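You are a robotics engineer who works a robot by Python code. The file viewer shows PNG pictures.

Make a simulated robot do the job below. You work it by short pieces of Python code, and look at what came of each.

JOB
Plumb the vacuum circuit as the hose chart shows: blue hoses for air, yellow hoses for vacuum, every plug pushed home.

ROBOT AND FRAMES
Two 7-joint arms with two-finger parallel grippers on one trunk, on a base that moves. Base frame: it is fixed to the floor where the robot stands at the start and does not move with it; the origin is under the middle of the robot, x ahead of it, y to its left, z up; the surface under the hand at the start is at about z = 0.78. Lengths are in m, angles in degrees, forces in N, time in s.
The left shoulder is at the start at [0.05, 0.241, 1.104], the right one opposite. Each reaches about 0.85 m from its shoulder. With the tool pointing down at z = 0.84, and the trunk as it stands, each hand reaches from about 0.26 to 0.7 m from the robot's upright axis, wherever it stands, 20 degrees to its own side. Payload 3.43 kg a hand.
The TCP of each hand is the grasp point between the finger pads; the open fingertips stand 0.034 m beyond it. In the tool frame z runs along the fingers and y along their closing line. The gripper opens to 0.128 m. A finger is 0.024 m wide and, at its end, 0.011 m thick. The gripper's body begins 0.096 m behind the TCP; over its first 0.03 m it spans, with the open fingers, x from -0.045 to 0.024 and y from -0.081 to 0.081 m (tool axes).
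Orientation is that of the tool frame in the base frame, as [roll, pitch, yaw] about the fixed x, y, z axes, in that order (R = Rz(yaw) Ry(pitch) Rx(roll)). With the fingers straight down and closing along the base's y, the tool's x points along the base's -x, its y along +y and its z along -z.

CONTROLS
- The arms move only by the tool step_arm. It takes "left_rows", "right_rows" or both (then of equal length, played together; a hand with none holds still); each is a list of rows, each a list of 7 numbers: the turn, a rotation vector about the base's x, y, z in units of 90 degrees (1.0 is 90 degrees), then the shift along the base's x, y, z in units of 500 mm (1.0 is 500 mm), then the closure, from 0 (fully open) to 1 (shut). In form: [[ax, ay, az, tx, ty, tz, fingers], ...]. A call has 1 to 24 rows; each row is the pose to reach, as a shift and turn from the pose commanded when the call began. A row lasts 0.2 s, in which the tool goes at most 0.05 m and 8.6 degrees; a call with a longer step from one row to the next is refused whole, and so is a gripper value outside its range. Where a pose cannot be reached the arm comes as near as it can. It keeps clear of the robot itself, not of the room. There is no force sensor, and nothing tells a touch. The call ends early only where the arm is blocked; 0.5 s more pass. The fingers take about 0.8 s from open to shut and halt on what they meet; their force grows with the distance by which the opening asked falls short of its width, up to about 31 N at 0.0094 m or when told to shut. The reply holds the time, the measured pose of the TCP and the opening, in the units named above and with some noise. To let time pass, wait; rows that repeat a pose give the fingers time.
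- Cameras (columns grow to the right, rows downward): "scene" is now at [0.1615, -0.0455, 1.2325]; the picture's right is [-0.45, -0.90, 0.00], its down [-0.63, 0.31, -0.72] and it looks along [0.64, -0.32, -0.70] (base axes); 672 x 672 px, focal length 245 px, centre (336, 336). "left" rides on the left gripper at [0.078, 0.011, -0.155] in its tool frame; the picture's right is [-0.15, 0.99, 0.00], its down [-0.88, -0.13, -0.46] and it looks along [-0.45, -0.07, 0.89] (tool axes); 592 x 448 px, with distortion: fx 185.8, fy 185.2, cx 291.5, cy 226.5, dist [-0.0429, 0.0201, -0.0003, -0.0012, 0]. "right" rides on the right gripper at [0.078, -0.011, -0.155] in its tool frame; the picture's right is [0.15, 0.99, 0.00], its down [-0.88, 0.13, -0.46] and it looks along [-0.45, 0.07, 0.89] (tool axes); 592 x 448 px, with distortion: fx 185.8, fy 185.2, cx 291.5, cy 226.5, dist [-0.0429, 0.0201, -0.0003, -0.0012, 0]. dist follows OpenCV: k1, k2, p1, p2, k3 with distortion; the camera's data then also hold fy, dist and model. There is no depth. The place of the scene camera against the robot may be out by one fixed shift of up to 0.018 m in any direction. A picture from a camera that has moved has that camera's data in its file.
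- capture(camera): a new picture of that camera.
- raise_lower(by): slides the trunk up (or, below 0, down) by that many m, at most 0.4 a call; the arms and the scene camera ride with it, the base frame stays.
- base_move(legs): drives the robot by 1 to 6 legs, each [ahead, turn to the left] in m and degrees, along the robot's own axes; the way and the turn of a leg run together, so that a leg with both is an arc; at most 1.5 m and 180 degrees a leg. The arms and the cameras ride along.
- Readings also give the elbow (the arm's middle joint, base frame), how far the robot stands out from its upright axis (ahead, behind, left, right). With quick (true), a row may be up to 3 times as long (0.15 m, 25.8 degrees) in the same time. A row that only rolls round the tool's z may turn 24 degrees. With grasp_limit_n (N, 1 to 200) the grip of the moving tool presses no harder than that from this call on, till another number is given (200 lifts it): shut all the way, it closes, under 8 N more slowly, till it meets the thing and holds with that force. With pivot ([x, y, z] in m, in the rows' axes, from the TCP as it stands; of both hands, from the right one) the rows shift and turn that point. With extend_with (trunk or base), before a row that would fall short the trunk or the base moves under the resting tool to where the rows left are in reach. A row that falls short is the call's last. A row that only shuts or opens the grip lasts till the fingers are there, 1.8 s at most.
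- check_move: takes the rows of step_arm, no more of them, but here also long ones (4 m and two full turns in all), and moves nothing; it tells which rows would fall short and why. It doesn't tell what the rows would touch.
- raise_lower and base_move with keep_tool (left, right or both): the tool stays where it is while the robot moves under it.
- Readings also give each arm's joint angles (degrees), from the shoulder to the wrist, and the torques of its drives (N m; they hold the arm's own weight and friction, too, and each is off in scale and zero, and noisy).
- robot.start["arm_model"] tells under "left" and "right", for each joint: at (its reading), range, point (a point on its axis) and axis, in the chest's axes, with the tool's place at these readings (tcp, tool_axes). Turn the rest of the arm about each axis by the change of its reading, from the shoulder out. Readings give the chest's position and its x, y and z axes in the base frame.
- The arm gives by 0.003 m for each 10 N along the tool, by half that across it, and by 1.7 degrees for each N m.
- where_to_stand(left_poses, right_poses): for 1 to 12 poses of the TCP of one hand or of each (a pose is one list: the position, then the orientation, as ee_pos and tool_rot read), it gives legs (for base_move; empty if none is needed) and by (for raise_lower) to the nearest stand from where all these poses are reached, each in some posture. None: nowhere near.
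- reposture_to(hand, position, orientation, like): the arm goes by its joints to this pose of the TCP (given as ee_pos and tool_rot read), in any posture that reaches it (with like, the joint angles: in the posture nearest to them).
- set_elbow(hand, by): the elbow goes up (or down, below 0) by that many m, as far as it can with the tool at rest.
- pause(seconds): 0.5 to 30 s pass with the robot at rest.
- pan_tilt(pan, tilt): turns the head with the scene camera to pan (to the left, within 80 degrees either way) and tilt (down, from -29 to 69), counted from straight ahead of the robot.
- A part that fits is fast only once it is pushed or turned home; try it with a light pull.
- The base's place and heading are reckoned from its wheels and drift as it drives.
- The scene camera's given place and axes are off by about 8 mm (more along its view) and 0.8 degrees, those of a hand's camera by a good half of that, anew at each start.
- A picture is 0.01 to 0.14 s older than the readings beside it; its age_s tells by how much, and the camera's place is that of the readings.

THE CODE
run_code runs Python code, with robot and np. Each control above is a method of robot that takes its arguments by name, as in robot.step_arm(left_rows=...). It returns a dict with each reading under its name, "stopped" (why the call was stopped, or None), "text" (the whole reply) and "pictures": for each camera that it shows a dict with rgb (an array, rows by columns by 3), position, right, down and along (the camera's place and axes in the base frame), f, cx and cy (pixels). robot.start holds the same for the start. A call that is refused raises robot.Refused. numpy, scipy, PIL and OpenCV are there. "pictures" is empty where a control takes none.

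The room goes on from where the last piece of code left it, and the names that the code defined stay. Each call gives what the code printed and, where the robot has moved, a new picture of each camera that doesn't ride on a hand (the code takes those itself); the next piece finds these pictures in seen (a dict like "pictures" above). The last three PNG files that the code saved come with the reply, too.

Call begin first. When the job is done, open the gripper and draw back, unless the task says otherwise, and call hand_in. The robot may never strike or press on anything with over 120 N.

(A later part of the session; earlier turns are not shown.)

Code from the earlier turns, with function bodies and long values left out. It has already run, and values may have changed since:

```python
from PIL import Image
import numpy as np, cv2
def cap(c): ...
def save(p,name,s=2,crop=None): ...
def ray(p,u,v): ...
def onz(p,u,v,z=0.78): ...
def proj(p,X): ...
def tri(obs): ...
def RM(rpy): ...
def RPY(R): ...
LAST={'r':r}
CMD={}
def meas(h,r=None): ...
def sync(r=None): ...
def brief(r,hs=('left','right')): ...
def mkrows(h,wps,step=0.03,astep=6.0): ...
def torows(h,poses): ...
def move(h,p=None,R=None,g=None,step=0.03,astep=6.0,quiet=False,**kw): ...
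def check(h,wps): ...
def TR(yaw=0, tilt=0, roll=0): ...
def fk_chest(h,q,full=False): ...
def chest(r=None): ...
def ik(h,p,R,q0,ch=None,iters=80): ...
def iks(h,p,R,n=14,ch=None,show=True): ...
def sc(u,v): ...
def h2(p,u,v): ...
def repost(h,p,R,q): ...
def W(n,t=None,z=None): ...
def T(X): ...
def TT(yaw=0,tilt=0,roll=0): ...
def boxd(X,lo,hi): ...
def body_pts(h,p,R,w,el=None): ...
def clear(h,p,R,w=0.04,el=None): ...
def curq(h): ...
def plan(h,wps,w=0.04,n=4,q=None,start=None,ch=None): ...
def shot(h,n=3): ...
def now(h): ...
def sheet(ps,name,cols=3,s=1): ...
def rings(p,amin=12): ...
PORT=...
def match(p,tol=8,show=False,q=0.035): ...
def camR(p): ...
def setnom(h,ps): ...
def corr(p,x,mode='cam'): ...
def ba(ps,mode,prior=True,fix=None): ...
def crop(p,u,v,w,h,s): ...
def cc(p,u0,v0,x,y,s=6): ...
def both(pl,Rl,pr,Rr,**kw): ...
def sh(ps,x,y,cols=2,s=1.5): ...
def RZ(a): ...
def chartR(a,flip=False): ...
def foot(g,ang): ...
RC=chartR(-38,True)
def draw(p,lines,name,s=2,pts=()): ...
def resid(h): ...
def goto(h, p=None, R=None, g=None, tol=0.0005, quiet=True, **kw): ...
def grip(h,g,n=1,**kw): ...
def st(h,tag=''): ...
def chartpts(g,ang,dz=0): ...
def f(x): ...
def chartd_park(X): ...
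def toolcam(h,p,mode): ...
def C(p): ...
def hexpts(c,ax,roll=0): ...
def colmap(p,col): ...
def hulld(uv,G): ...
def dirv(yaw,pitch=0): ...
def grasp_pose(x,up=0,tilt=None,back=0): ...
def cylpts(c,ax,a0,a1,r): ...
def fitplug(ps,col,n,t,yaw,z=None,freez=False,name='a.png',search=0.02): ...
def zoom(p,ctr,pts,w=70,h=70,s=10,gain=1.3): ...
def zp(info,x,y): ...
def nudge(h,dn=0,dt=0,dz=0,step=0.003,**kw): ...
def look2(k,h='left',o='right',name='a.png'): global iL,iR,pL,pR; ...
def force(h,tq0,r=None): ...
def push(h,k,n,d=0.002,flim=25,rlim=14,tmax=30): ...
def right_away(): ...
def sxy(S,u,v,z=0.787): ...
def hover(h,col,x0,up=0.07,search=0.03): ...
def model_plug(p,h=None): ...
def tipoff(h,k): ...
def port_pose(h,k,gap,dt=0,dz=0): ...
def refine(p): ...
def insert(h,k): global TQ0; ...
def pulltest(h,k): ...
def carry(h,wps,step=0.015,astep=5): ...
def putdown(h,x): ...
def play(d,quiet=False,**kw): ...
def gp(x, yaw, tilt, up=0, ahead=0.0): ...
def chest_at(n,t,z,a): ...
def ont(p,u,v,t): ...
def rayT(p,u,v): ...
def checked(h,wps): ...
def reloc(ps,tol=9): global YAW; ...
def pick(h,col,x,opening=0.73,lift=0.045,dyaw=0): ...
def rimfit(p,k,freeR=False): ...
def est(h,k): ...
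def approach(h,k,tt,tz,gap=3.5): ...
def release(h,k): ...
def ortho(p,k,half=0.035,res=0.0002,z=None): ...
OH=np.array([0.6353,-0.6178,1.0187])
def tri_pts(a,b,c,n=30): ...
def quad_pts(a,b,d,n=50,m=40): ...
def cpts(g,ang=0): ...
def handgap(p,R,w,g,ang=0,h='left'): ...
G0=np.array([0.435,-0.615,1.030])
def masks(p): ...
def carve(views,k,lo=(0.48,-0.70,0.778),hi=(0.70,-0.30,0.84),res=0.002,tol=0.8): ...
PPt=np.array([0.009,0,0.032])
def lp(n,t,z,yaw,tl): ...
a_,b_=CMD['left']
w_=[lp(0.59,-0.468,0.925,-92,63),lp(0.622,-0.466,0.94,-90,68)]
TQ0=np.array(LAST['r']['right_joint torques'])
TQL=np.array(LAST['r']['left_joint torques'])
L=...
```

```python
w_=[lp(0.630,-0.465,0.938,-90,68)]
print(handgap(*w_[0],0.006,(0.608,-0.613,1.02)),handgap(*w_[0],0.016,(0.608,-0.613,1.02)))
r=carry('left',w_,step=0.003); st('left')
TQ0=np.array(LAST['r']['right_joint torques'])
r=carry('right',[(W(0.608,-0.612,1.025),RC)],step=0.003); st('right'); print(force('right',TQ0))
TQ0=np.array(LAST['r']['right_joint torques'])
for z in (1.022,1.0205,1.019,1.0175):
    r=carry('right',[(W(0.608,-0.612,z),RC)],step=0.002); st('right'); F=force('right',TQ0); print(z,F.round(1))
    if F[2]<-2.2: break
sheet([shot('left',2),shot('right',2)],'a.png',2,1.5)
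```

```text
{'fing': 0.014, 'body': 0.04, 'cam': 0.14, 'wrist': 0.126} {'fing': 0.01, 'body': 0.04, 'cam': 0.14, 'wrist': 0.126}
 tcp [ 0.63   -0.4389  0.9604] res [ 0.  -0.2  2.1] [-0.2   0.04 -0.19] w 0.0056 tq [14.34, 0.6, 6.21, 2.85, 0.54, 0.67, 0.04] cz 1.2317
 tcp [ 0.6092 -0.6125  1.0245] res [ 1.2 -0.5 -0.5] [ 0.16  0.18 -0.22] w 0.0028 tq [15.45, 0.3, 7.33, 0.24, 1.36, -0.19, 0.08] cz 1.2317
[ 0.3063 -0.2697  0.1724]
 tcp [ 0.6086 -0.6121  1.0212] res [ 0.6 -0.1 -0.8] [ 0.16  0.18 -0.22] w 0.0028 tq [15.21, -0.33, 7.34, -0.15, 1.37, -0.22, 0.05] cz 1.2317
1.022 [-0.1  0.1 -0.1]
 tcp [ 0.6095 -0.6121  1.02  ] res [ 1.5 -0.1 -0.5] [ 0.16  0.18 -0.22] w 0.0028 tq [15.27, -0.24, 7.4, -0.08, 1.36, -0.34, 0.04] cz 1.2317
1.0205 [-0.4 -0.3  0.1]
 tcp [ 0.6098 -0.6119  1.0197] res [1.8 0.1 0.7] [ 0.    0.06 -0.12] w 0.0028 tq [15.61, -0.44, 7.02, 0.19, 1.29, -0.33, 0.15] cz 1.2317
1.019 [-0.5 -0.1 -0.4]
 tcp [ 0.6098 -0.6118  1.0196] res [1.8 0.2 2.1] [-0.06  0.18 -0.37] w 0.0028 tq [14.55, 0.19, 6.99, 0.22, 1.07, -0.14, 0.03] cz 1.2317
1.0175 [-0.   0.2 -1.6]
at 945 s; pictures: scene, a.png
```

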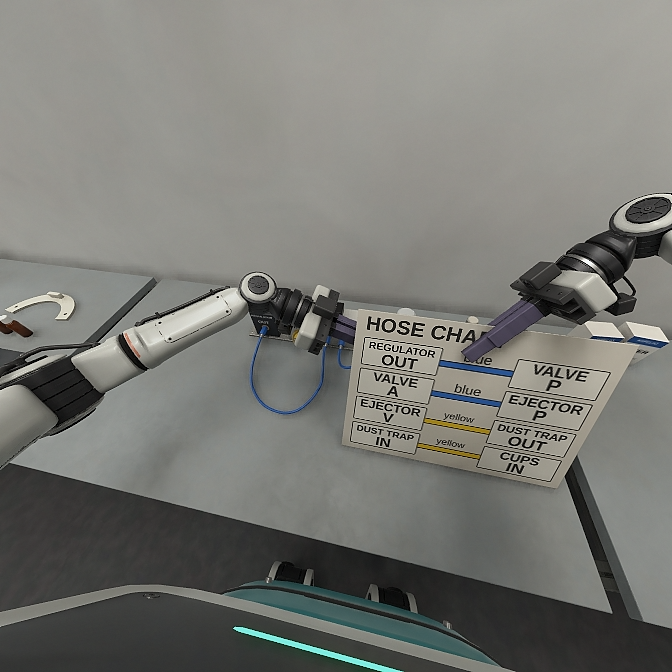

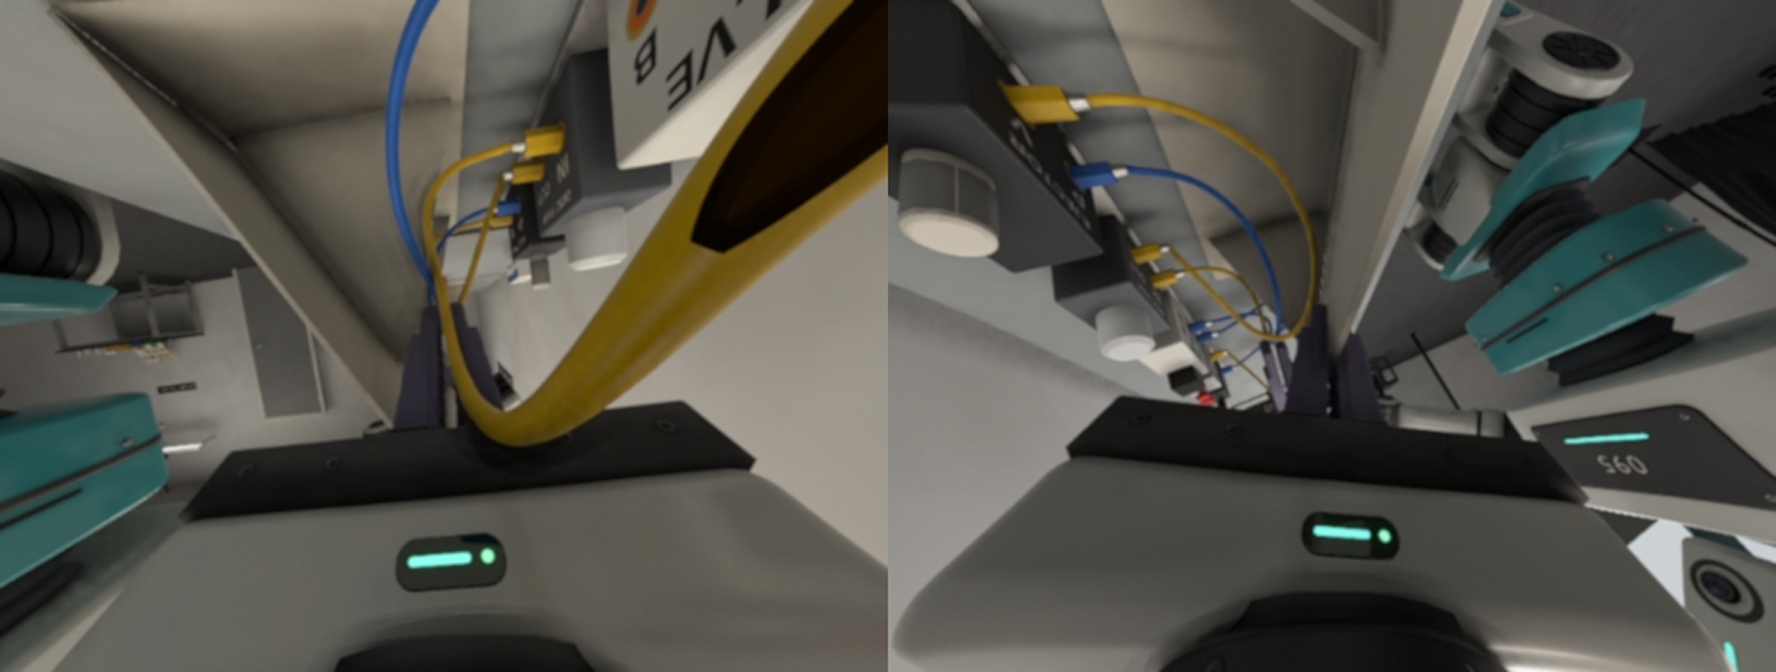

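```python
r=carry('right',[(W(0.608,-0.612,1.0188),RC)],step=0.002)
r=grip('left',0.88,4); st('left')
L=[shot('left',2),shot('right',2)]
p_,R_=CMD['left']
r=move('left',p_-0.04*R_[:,2]+W(0,0,0.004),step=0.005,quiet=True); st('left'); st('right')
L+=[shot('left',2),shot('right',2)]
sheet(L,'a.png',2,1.5)
```

```text
tcp [ 0.6299 -0.4389  0.9604] res [-0.1 -0.2  2.1] [-0.1  0.  -0.1] w 0.0156 tq [13.42, 0.42, 6.07, 2.53, 0.71, 0.51, 0.02] cz 1.2317
 tcp [ 0.6293 -0.4024  0.9786] res [-0.7 -0.8  1.3] [-0.2  -0.04 -0.11] w 0.0155 tq [12.73, 1.77, 6.29, 2.31, 0.83, 0.19, -0.04] cz 1.2317
 tcp [ 0.6098 -0.6119  1.0197] res [1.8 0.1 0.9] [-0.06  0.18 -0.17] w 0.0028 tq [15.62, -0.24, 7.61, -0.18, 1.4, -0.04, 0.04] cz 1.2317
at 951 s; pictures: scene, a.png
```

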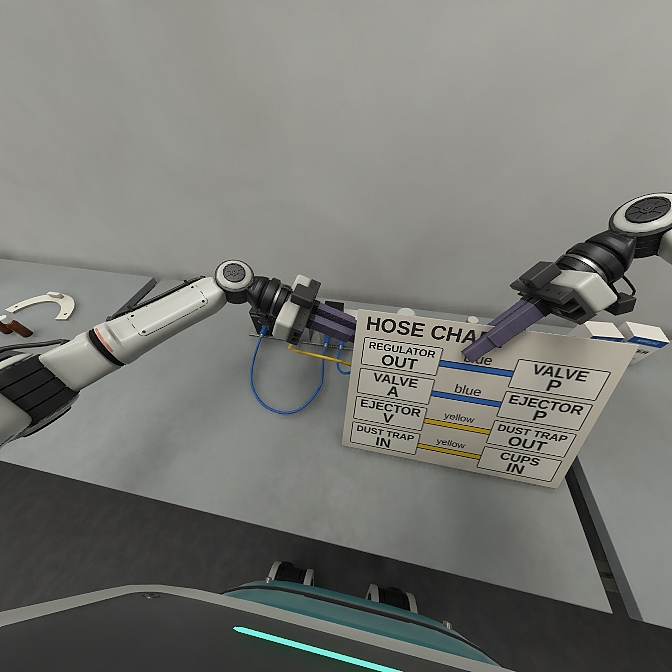

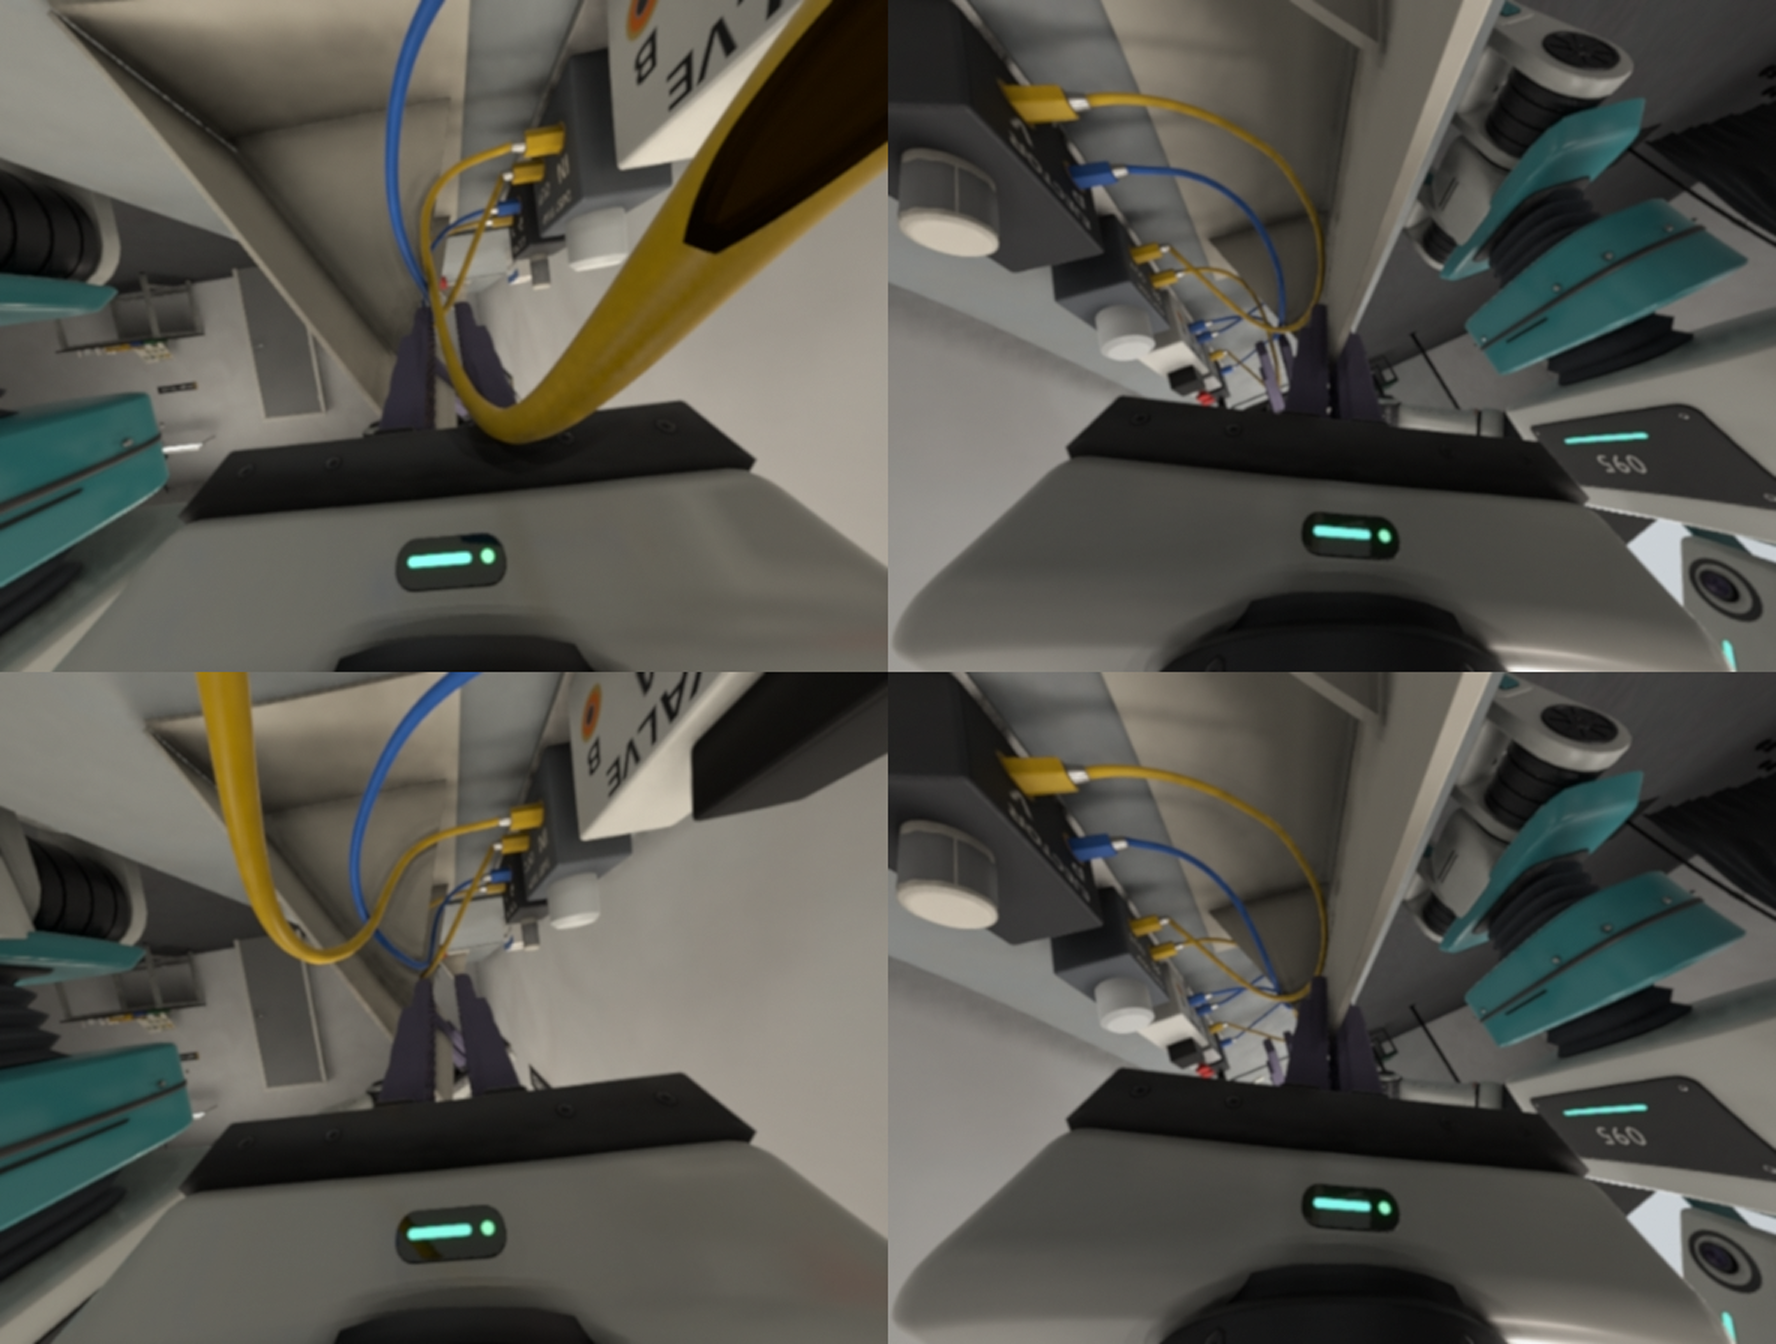

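```python
p_,R_=CMD['left']
r=move('left',p_-0.07*R_[:,2]+W(0,0,0.01),step=0.008,quiet=True); st('left')
r=move('left',W(0.64,-0.30,1.02),TT(-90,50),0.5,step=0.01,astep=4,quiet=True,grasp_limit_n=200); st('left')
L=[shot('left',2)]
r=grip('right',0.9,3); r=grip('right',0.75,3); st('right')
L+=[shot('right',2)]
robot.pause(seconds=5)
L+=[shot('left',2),shot('right',2)]
sheet(L,'a.png',2,1.5)
```

```text
tcp [ 0.6309 -0.3358  1.0131] res [ 0.9  0.9 -0.4] [-0.2  0.  -0.1] w 0.0155 tq [12.6, 2.17, 6.34, 2.78, 0.83, 0.19, -0.03] cz 1.2319
 tcp [ 0.6388 -0.2994  1.0209] res [-1.2  0.6  0.9] [-0.1  -0.13  0.05] w 0.0641 tq [12.71, 2.66, 6.19, 1.42, 0.72, 0.45, -0.06] cz 1.2319
 tcp [ 0.61   -0.6119  1.0196] res [2.  0.1 0.8] [-0.06  0.18 -0.17] w 0.0314 tq [14.63, 0.08, 6.47, 0.16, 0.85, -0.12, -0.03] cz 1.2319
at 964 s; pictures: scene, a.png
```

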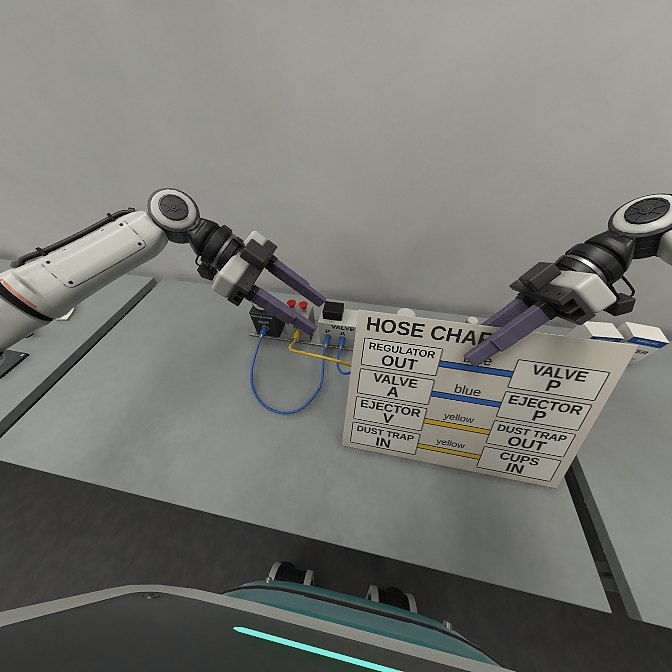

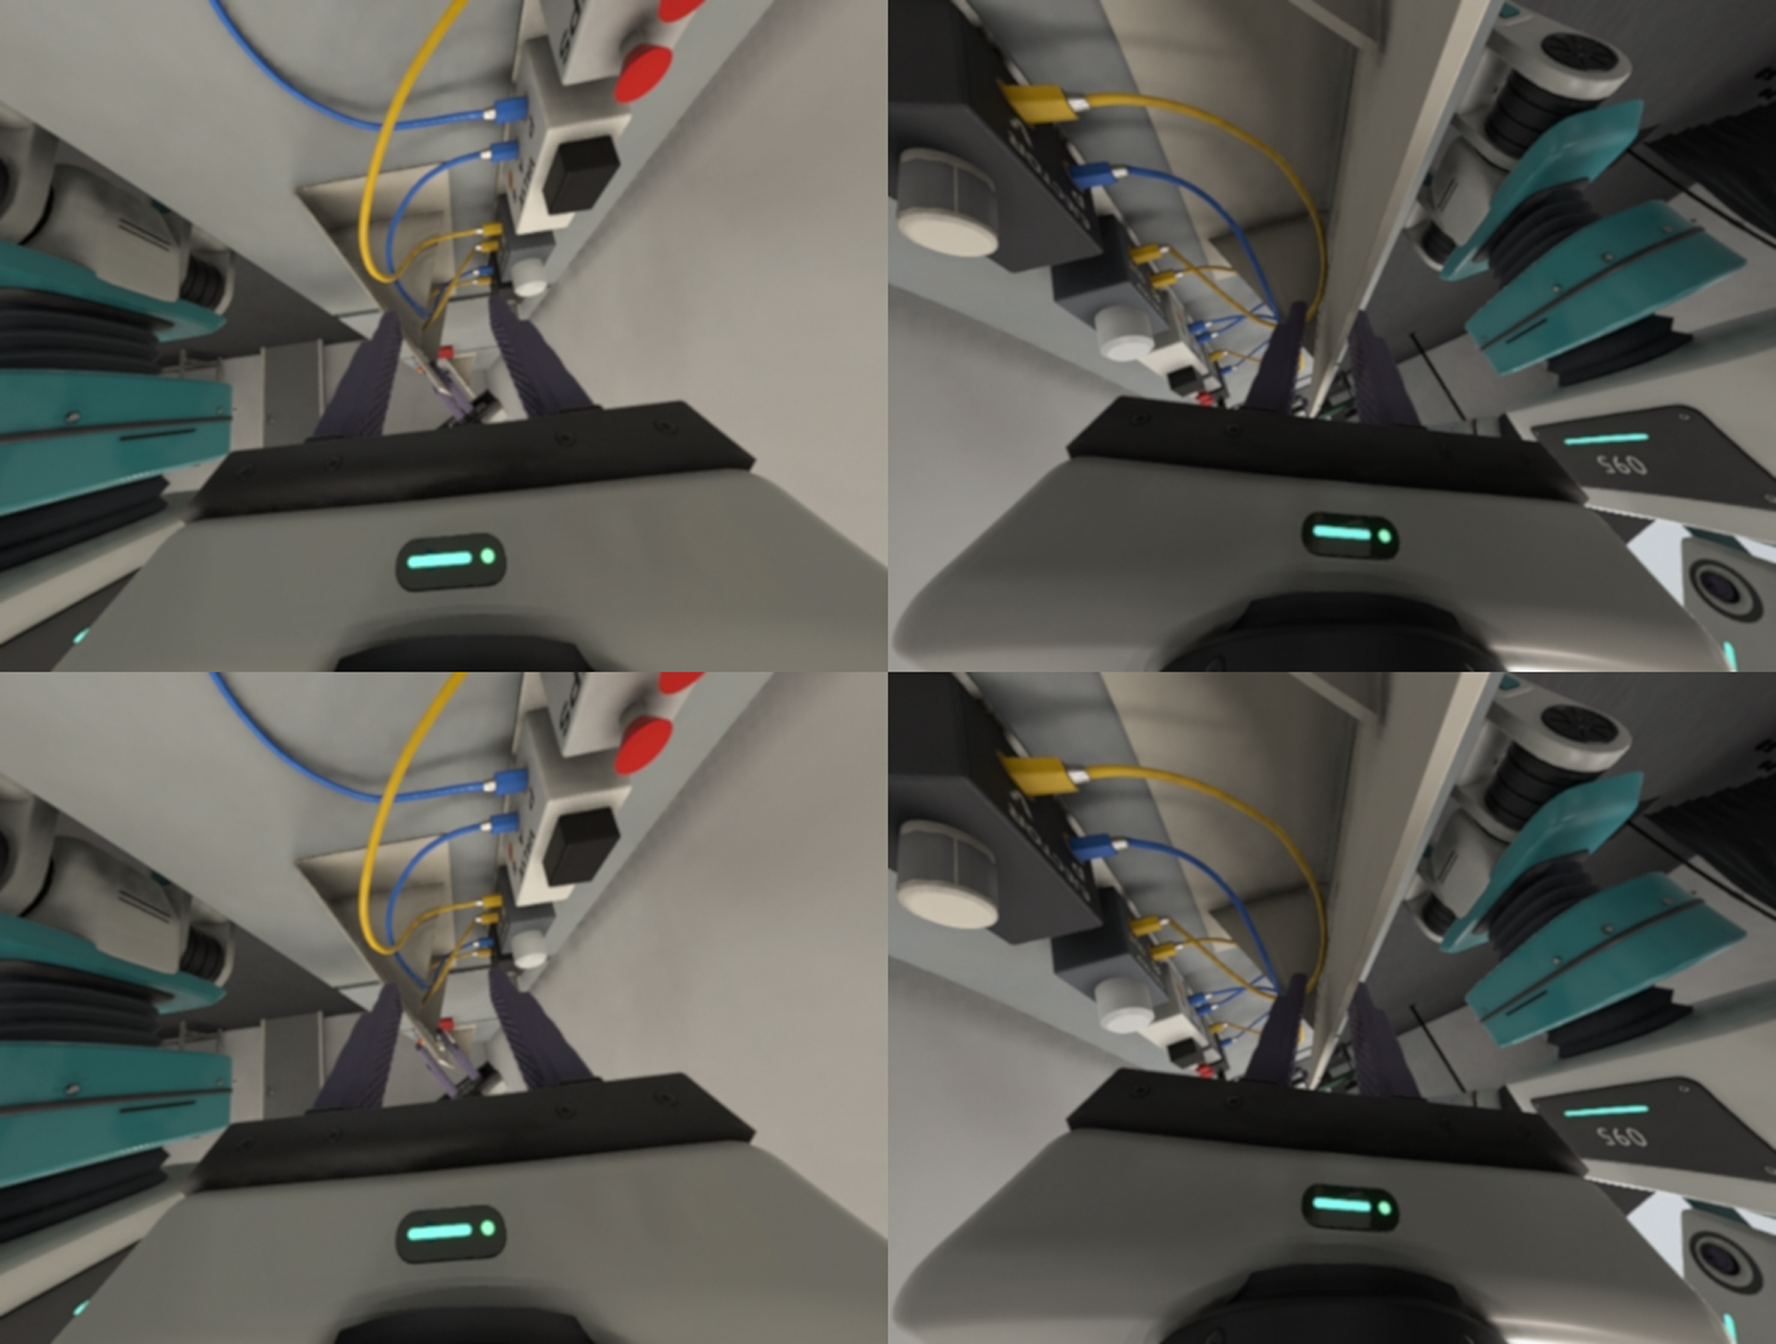

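```python
p_,R_=CMD['right']
w_=[(p_-0.06*R_[:,2],R_),(p_-0.11*R_[:,2]+W(0,0,0.01),R_)]
plan('right',w_,w=0.04)
if checked('right',w_):
    for a_,b_ in w_: r=move('right',a_,b_,0.7,step=0.008,quiet=True)
st('right')
GF=np.array([0.6098,-0.6119,1.0197])
wl=[(W(0.705,-0.30,1.03),TT(-90,35)),(W(0.715,-0.42,1.04),TT(-90,25))]
for a_,b_ in wl: print(handgap(a_,b_,0.04,GF))
plan('left',wl,w=0.04); print(checked('left',wl))
wr=[(W(0.70,-0.70,1.11),RZ(0)@TT(60,30)),(W(0.715,-0.66,1.07),TT(80,20))]
for a_,b_ in wr: print(handgap(a_,b_,0.04,GF))
plan('right',wr,w=0.04); print(checked('right',wr))
pr=shot('right'); save(pr,'a.png',2)
```

```text
[ 0.632 -0.649  1.06 ] err 0.000 mg 12 [  80.   43.  -74.   65.  127. -102.  -51.] {'table': (0.204, 'finger'), 'wall': (0.17, 'body'), 'dev': (0.096, 'body')}
[ 0.651 -0.68   1.104] err 0.000 mg 4 [  87.   41.  -76.   53.  128. -110.  -54.] {'table': (0.246, 'finger'), 'wall': (0.15, 'body'), 'dev': (0.126, 'finger')}
 tcp [ 0.6521 -0.6806  1.1037] res [ 0.8 -0.9 -0.2] [-0.06  0.18 -0.17] w 0.0385 tq [16.08, -0.92, 5.63, -0.11, 0.76, -0.21, -0.01] cz 1.2319
{'fing': 0.095, 'body': 0.152, 'cam': 0.266, 'wrist': 0.249}
{'fing': 0.047, 'body': 0.085, 'cam': 0.171, 'wrist': 0.181}
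[ 0.705 -0.3    1.03 ] err 0.000 mg 31 [ 74.  36. -64.  72. 102. -83. -59.] {'table': (0.21, 'finger'), 'wall': (0.163, 'body'), 'dev': (0.051, 'finger')}
[ 0.715 -0.42   1.04 ] err 0.000 mg 32 [ 84.  17. -74.  64.  96. -82. -45.] {'table': (0.217, 'finger'), 'wall': (0.153, 'body'), 'dev': (0.053, 'finger')}
True
{'fing': 0.056, 'body': 0.136, 'cam': 0.139, 'wrist': 0.21}
{'fing': 0.051, 'body': 0.107, 'cam': 0.132, 'wrist': 0.197}
[ 0.7  -0.7   1.11] err 0.000 mg 16 [ 91.  58. -77.  89. 104. -78. -28.] {'table': (0.281, 'finger'), 'wall': (0.156, 'body'), 'dev': (0.128, 'finger')}
[ 0.715 -0.66   1.07 ] err 0.000 mg 28 [ 90.  43. -79.  75. 102. -87. -46.] {'table': (0.254, 'finger'), 'wall': (0.152, 'body'), 'dev': (0.089, 'finger')}
True
at 969 s; pictures: scene, a.png
```

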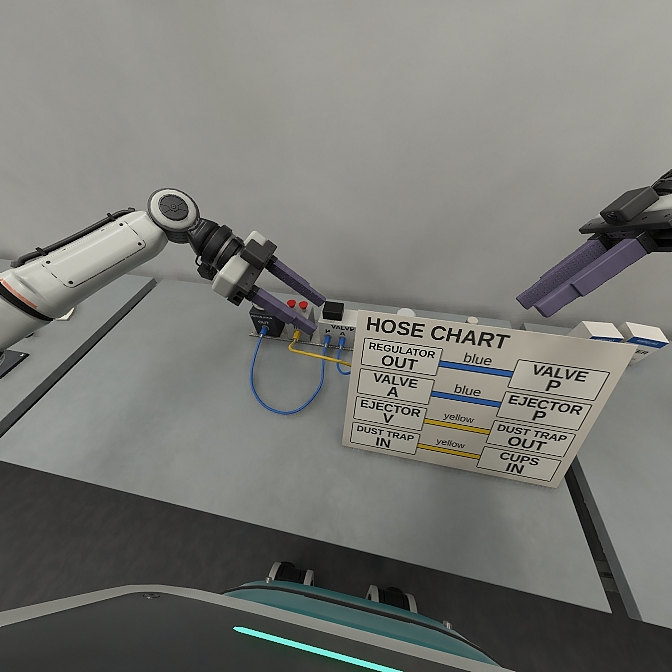

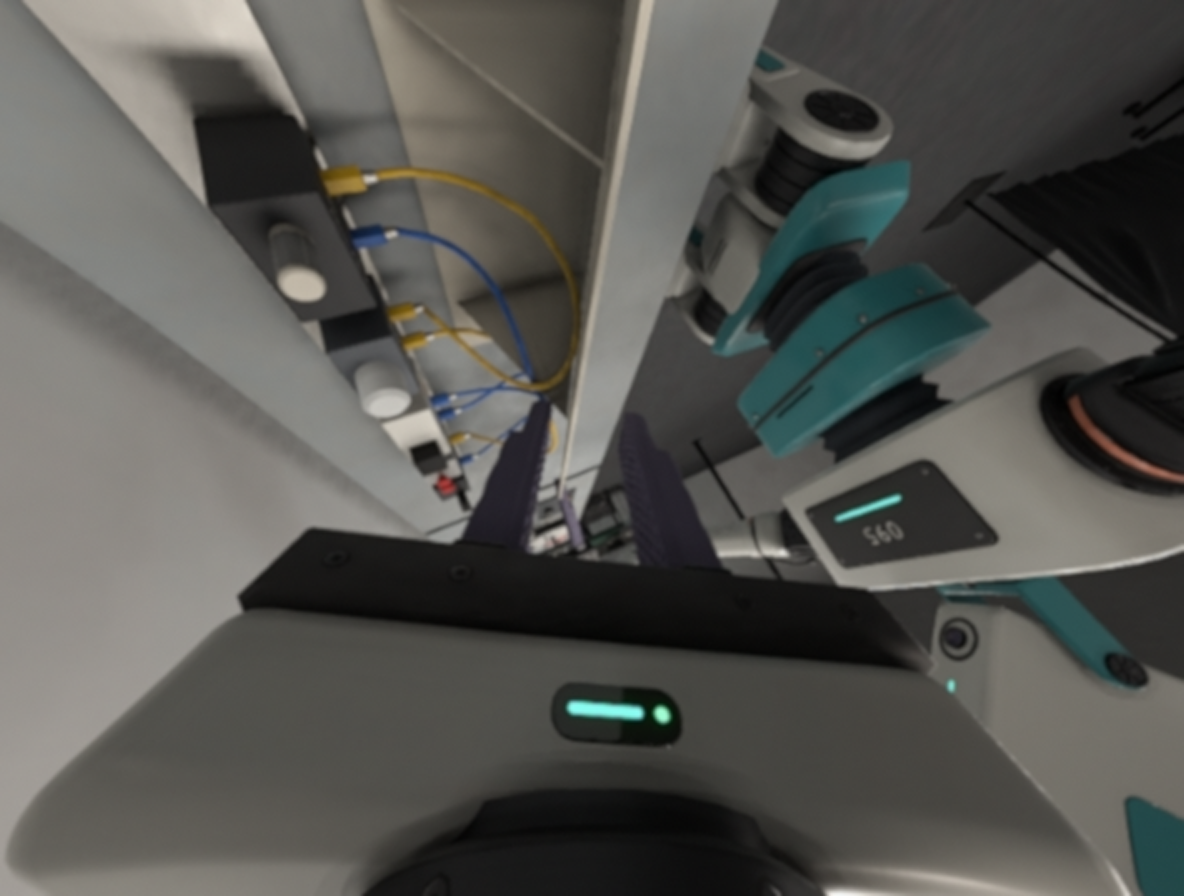

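```python
r=move('right',W(0.67,-0.70,1.135),RZ(0)@TT(60,30),0.7,step=0.012,astep=4,quiet=True)
r=goto('right',W(0.712,-0.58,1.05),TT(85,15),0.7,step=0.012,astep=4); st('right'); print(handgap(*meas('right'),0.04,GF),now('right'))
FR=shot('right',4)
r=move('right',W(0.70,-0.70,1.15),TT(70,20),0.7,step=0.015,astep=4,quiet=True)
r=goto('left',W(0.708,-0.28,1.03),TT(-90,20),0.7,step=0.012,astep=4); st('left'); print(now('left'))
FL1=shot('left',4)
r=goto('left',W(0.712,-0.45,1.04),TT(-90,20),0.7,step=0.012,astep=4); st('left'); print(handgap(*meas('left'),0.04,GF),now('left'))
FL2=shot('left',4)
r=move('left',W(0.70,-0.30,1.08),TT(-80,20),0.7,step=0.015,astep=4,quiet=True)
print(list(PORT))
sheet([FL1,FL2,FR],'a.png',2,1.5)
ks=list(PORT)
def pick(k):
    t_=T(PORT[k])[1]
    return FL1 if t_>-0.33 else (FL2 if t_>-0.55 else FR)
ims=[ortho(pick(k),k) for k in ks]
sheet(ims,'b.png',5,1.3)
```

```text
tcp [ 0.7124 -0.5797  1.0476] res [ 0.4  0.3 -2.4] [ 0.23  0.27 -0.22] w 0.0385 tq [15.68, -0.68, 6.38, -1.26, 0.08, 0.27, -0.02] cz 1.2319
{'fing': 0.044, 'body': 0.089, 'cam': 0.126, 'wrist': 0.184} {'table': (0.231, 'finger'), 'wall': (0.153, 'body'), 'dev': (0.066, 'finger')}
 tcp [ 0.707  -0.2796  1.0293] res [-1.   0.4 -0.7] [0.2  0.09 0.17] w 0.0381 tq [16.83, -0.77, 6.12, -0.08, 0.15, 0.17, 0.03] cz 1.2319
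{'table': (0.213, 'finger'), 'wall': (0.161, 'body'), 'dev': (0.049, 'finger')}
 tcp [ 0.7117 -0.4497  1.0423] res [-0.3  0.3  2.3] [-0.1 -0.   0.1] w 0.0381 tq [17.34, -1.67, 5.73, 0.54, 0.1, 0.33, -0.02] cz 1.2324
{'fing': 0.044, 'body': 0.08, 'cam': 0.154, 'wrist': 0.177} {'table': (0.226, 'finger'), 'wall': (0.156, 'body'), 'dev': (0.061, 'finger')}
['reg', 'cups', 'vP', 'vA', 'vB', 'dIN', 'dOUT', 'eP', 'eV']
at 990 s; pictures: scene, a.png, b.png
```

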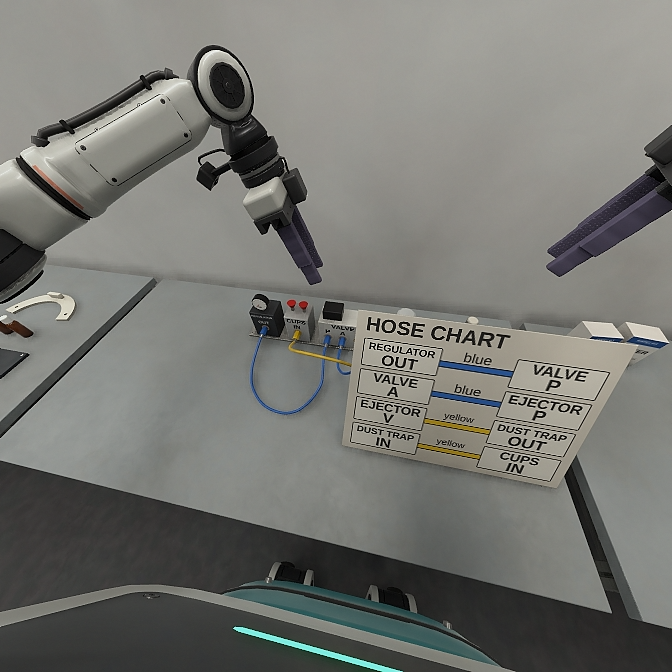

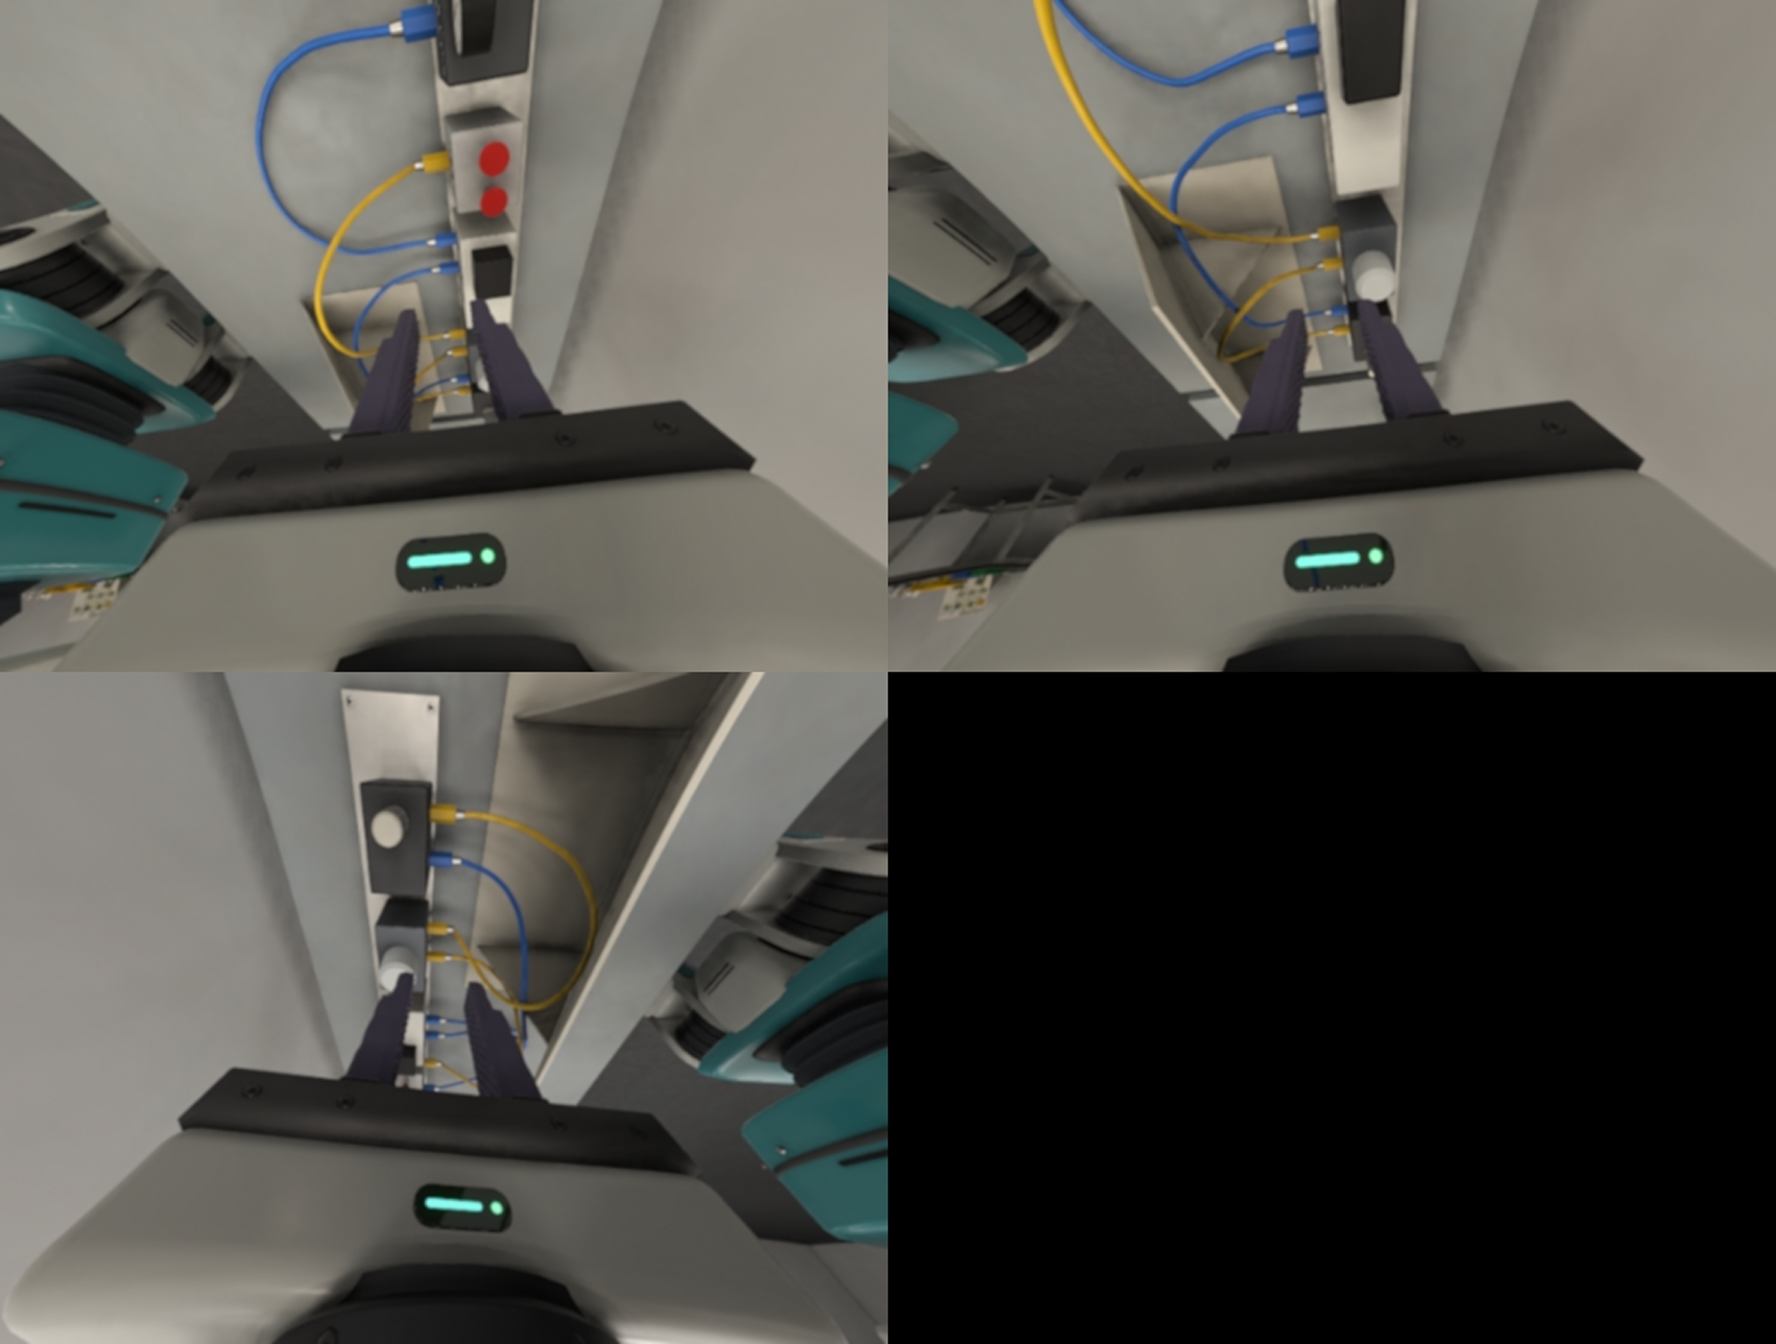

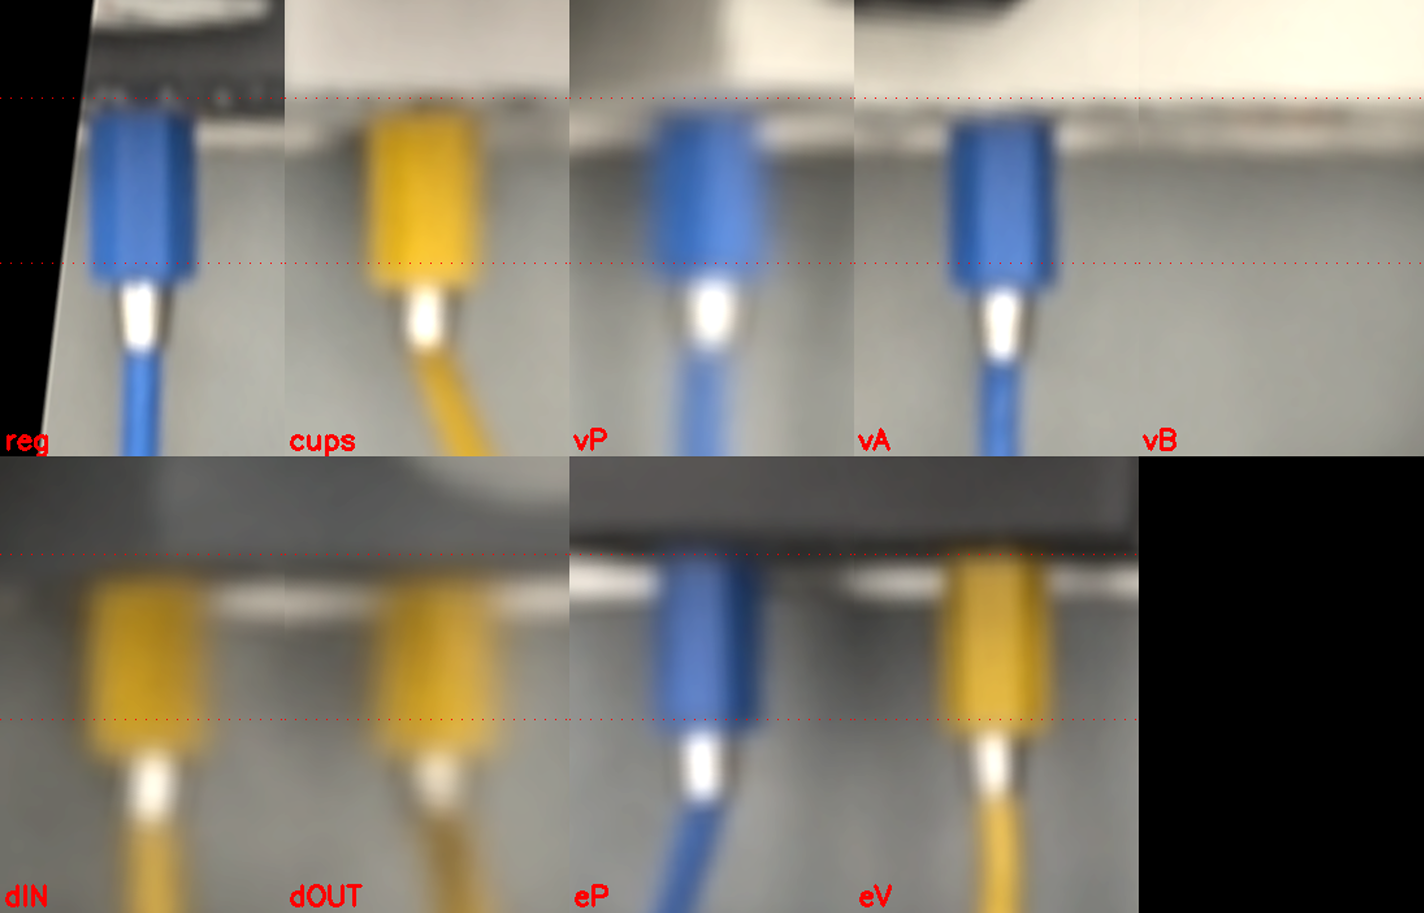

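```python
ims=[ortho(FL2,k) for k in ('vP','vA','dIN','dOUT')]+[ortho(FR,k) for k in ('dIN','dOUT','eP','eV')]
sheet(ims,'b.png',4,1.3)
wr=[(W(0.62,-0.80,1.20),TT(45,25)),(W(0.48,-0.86,1.20),TT(20,30))]
wl=[(W(0.62,-0.18,1.12),TT(-50,25)),(W(0.46,-0.12,1.12),TT(-30,30))]
plan('right',wr,w=0.128); plan('left',wl,w=0.128)
if checked('right',wr) and checked('left',wl):
    for (a_,b_),g_ in zip(wr,(0.7,0.0)): r=move('right',a_,b_,g_,step=0.02,astep=5,quiet=True)
    for (a_,b_),g_ in zip(wl,(0.7,0.0)): r=move('left',a_,b_,g_,step=0.02,astep=5,quiet=True)
robot.pause(seconds=10)
EL=shot('left'); ER=shot('right'); st('left'); st('right')
print(handgap(*meas('left'),0.128,GF),handgap(*meas('right'),0.128,GF))
out=[]
for p in (EL,ER):
    c_={k:v for k,v in chartpts(GF+np.array([0.004,0,0.0069]),0).items()}
    draw(C(p),[(c_['TL'],c_['TR']),(c_['TL'],c_['BL']),(c_['TR'],c_['BR']),(c_['BL'],c_['BR'])],'t.png',s=1.5); out.append(np.array(Image.open('t.png')))
Image.fromarray(np.hstack(out)).save('a.png')
import os; os.remove('t.png')
print('chart shift from home (m):',(GF-OH-np.array([0.002,0.003,0])).round(4))
```

```text
[ 0.62 -0.8   1.2 ] err 0.000 mg 21 [111.  73. -82.  97. 108. -93. -15.] {'table': (0.346, 'finger'), 'wall': (0.193, 'body'), 'dev': (0.191, 'finger')}
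[ 0.48 -0.86  1.2 ] err 0.000 mg 19 [102. 104. -62. 124. 109. -95.   6.] {'table': (0.378, 'arm'), 'wall': (0.301, 'finger'), 'dev': (0.294, 'finger')}
[ 0.62 -0.18  1.12] err 0.000 mg 27 [ 92.  66. -73. 107. 100. -83.  -8.] {'table': (0.274, 'finger'), 'wall': (0.189, 'body'), 'dev': (0.109, 'finger')}
[ 0.46 -0.12  1.12] err 0.000 mg 3 [ 89. 106. -65. 141. 106. -75.   6.] {'table': (0.304, 'finger'), 'wall': (0.302, 'finger'), 'dev': (0.176, 'finger')}
 tcp [ 0.4607 -0.1194  1.1198] res [ 0.7  0.6 -0.2] [ 0.05 -0.26  0.1 ] w 0.1283 tq [3.1, 0.08, 4.51, -2.98, -0.15, 0.49, -0.01] cz 1.227
 tcp [ 0.4806 -0.8621  1.1962] res [ 0.6 -2.1 -3.8] [ 0.2  -0.03  0.3 ] w 0.1281 tq [2.85, -6.94, 4.68, -1.3, -0.05, 0.52, -0.02] cz 1.227
{'fing': 0.276, 'body': 0.357, 'cam': 0.483, 'wrist': 0.459} {'fing': 0.186, 'body': 0.304, 'cam': 0.374, 'wrist': 0.387}
chart shift from home (m): [-0.0275  0.0029  0.001 ]
at 1009 s; pictures: scene, b.png, a.png
```

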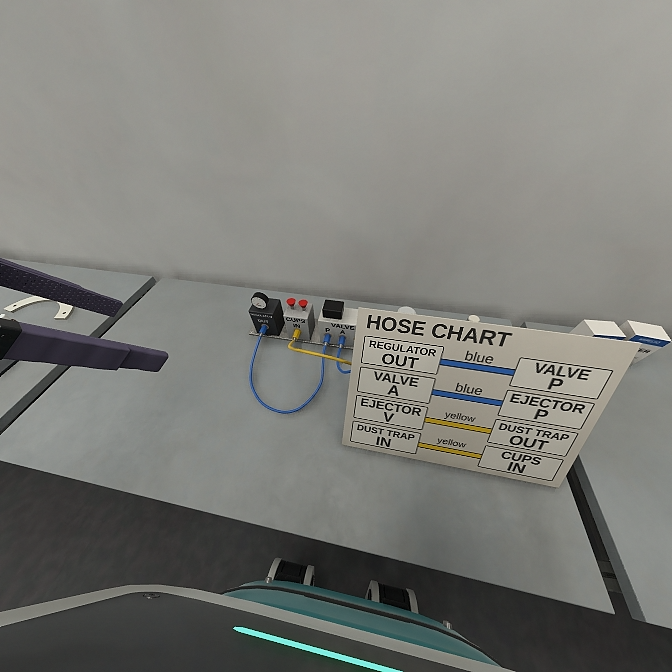

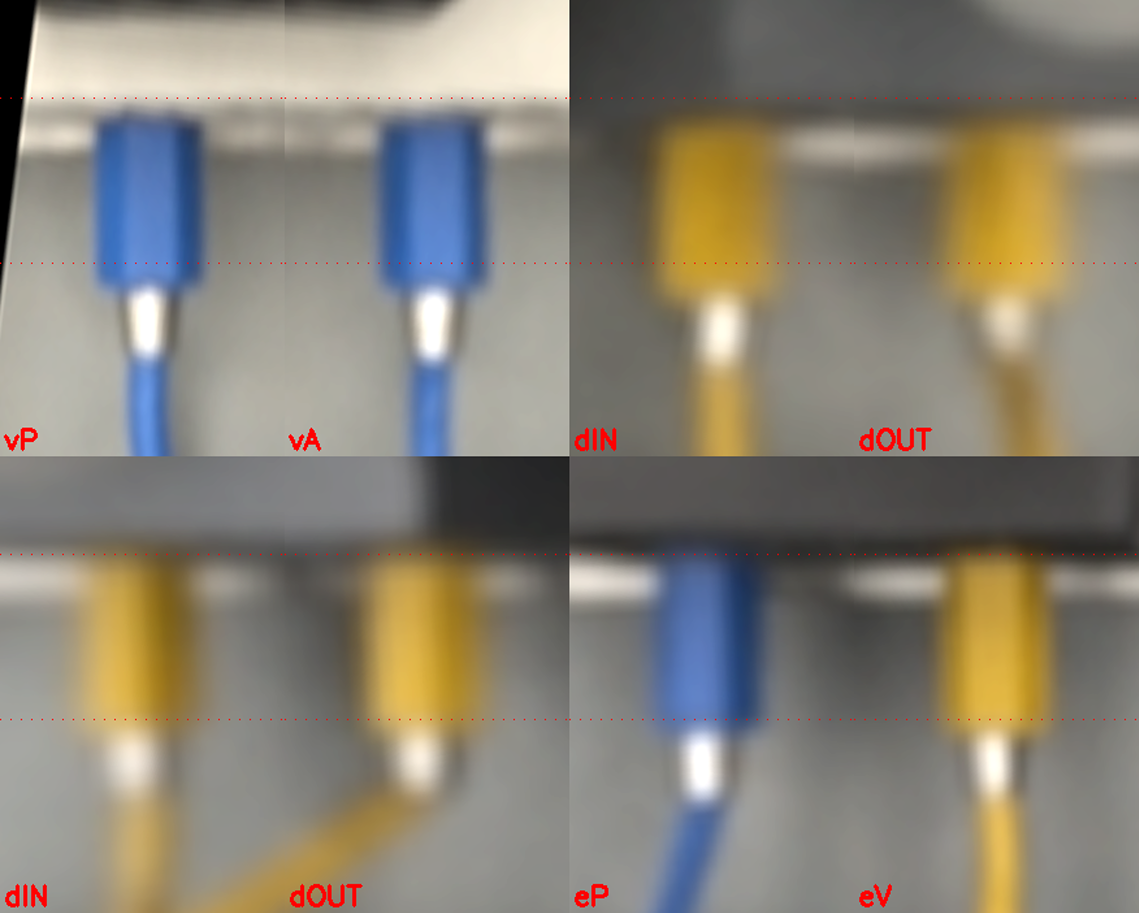

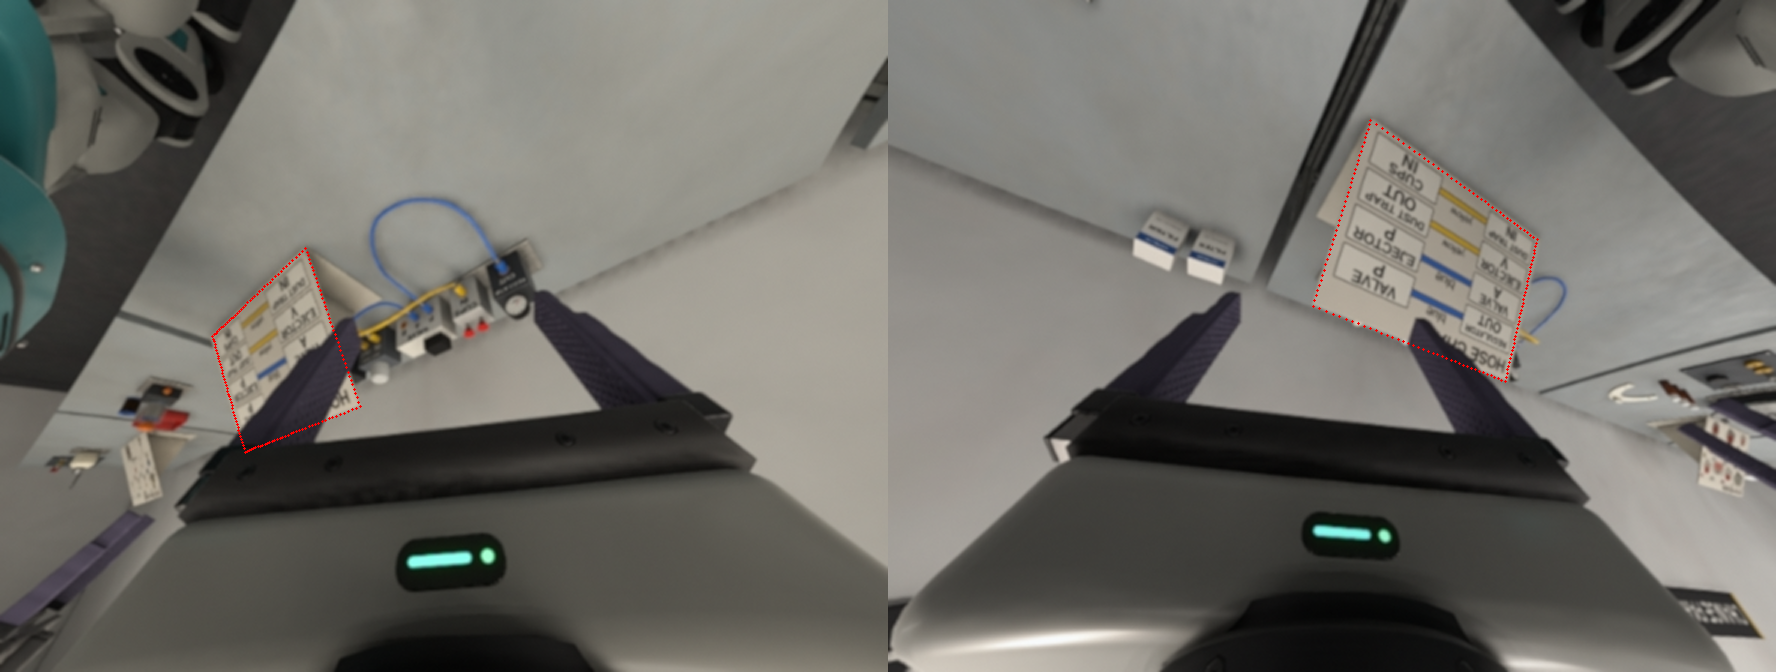

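Request:
hand_in()

```text
Handed in.
```

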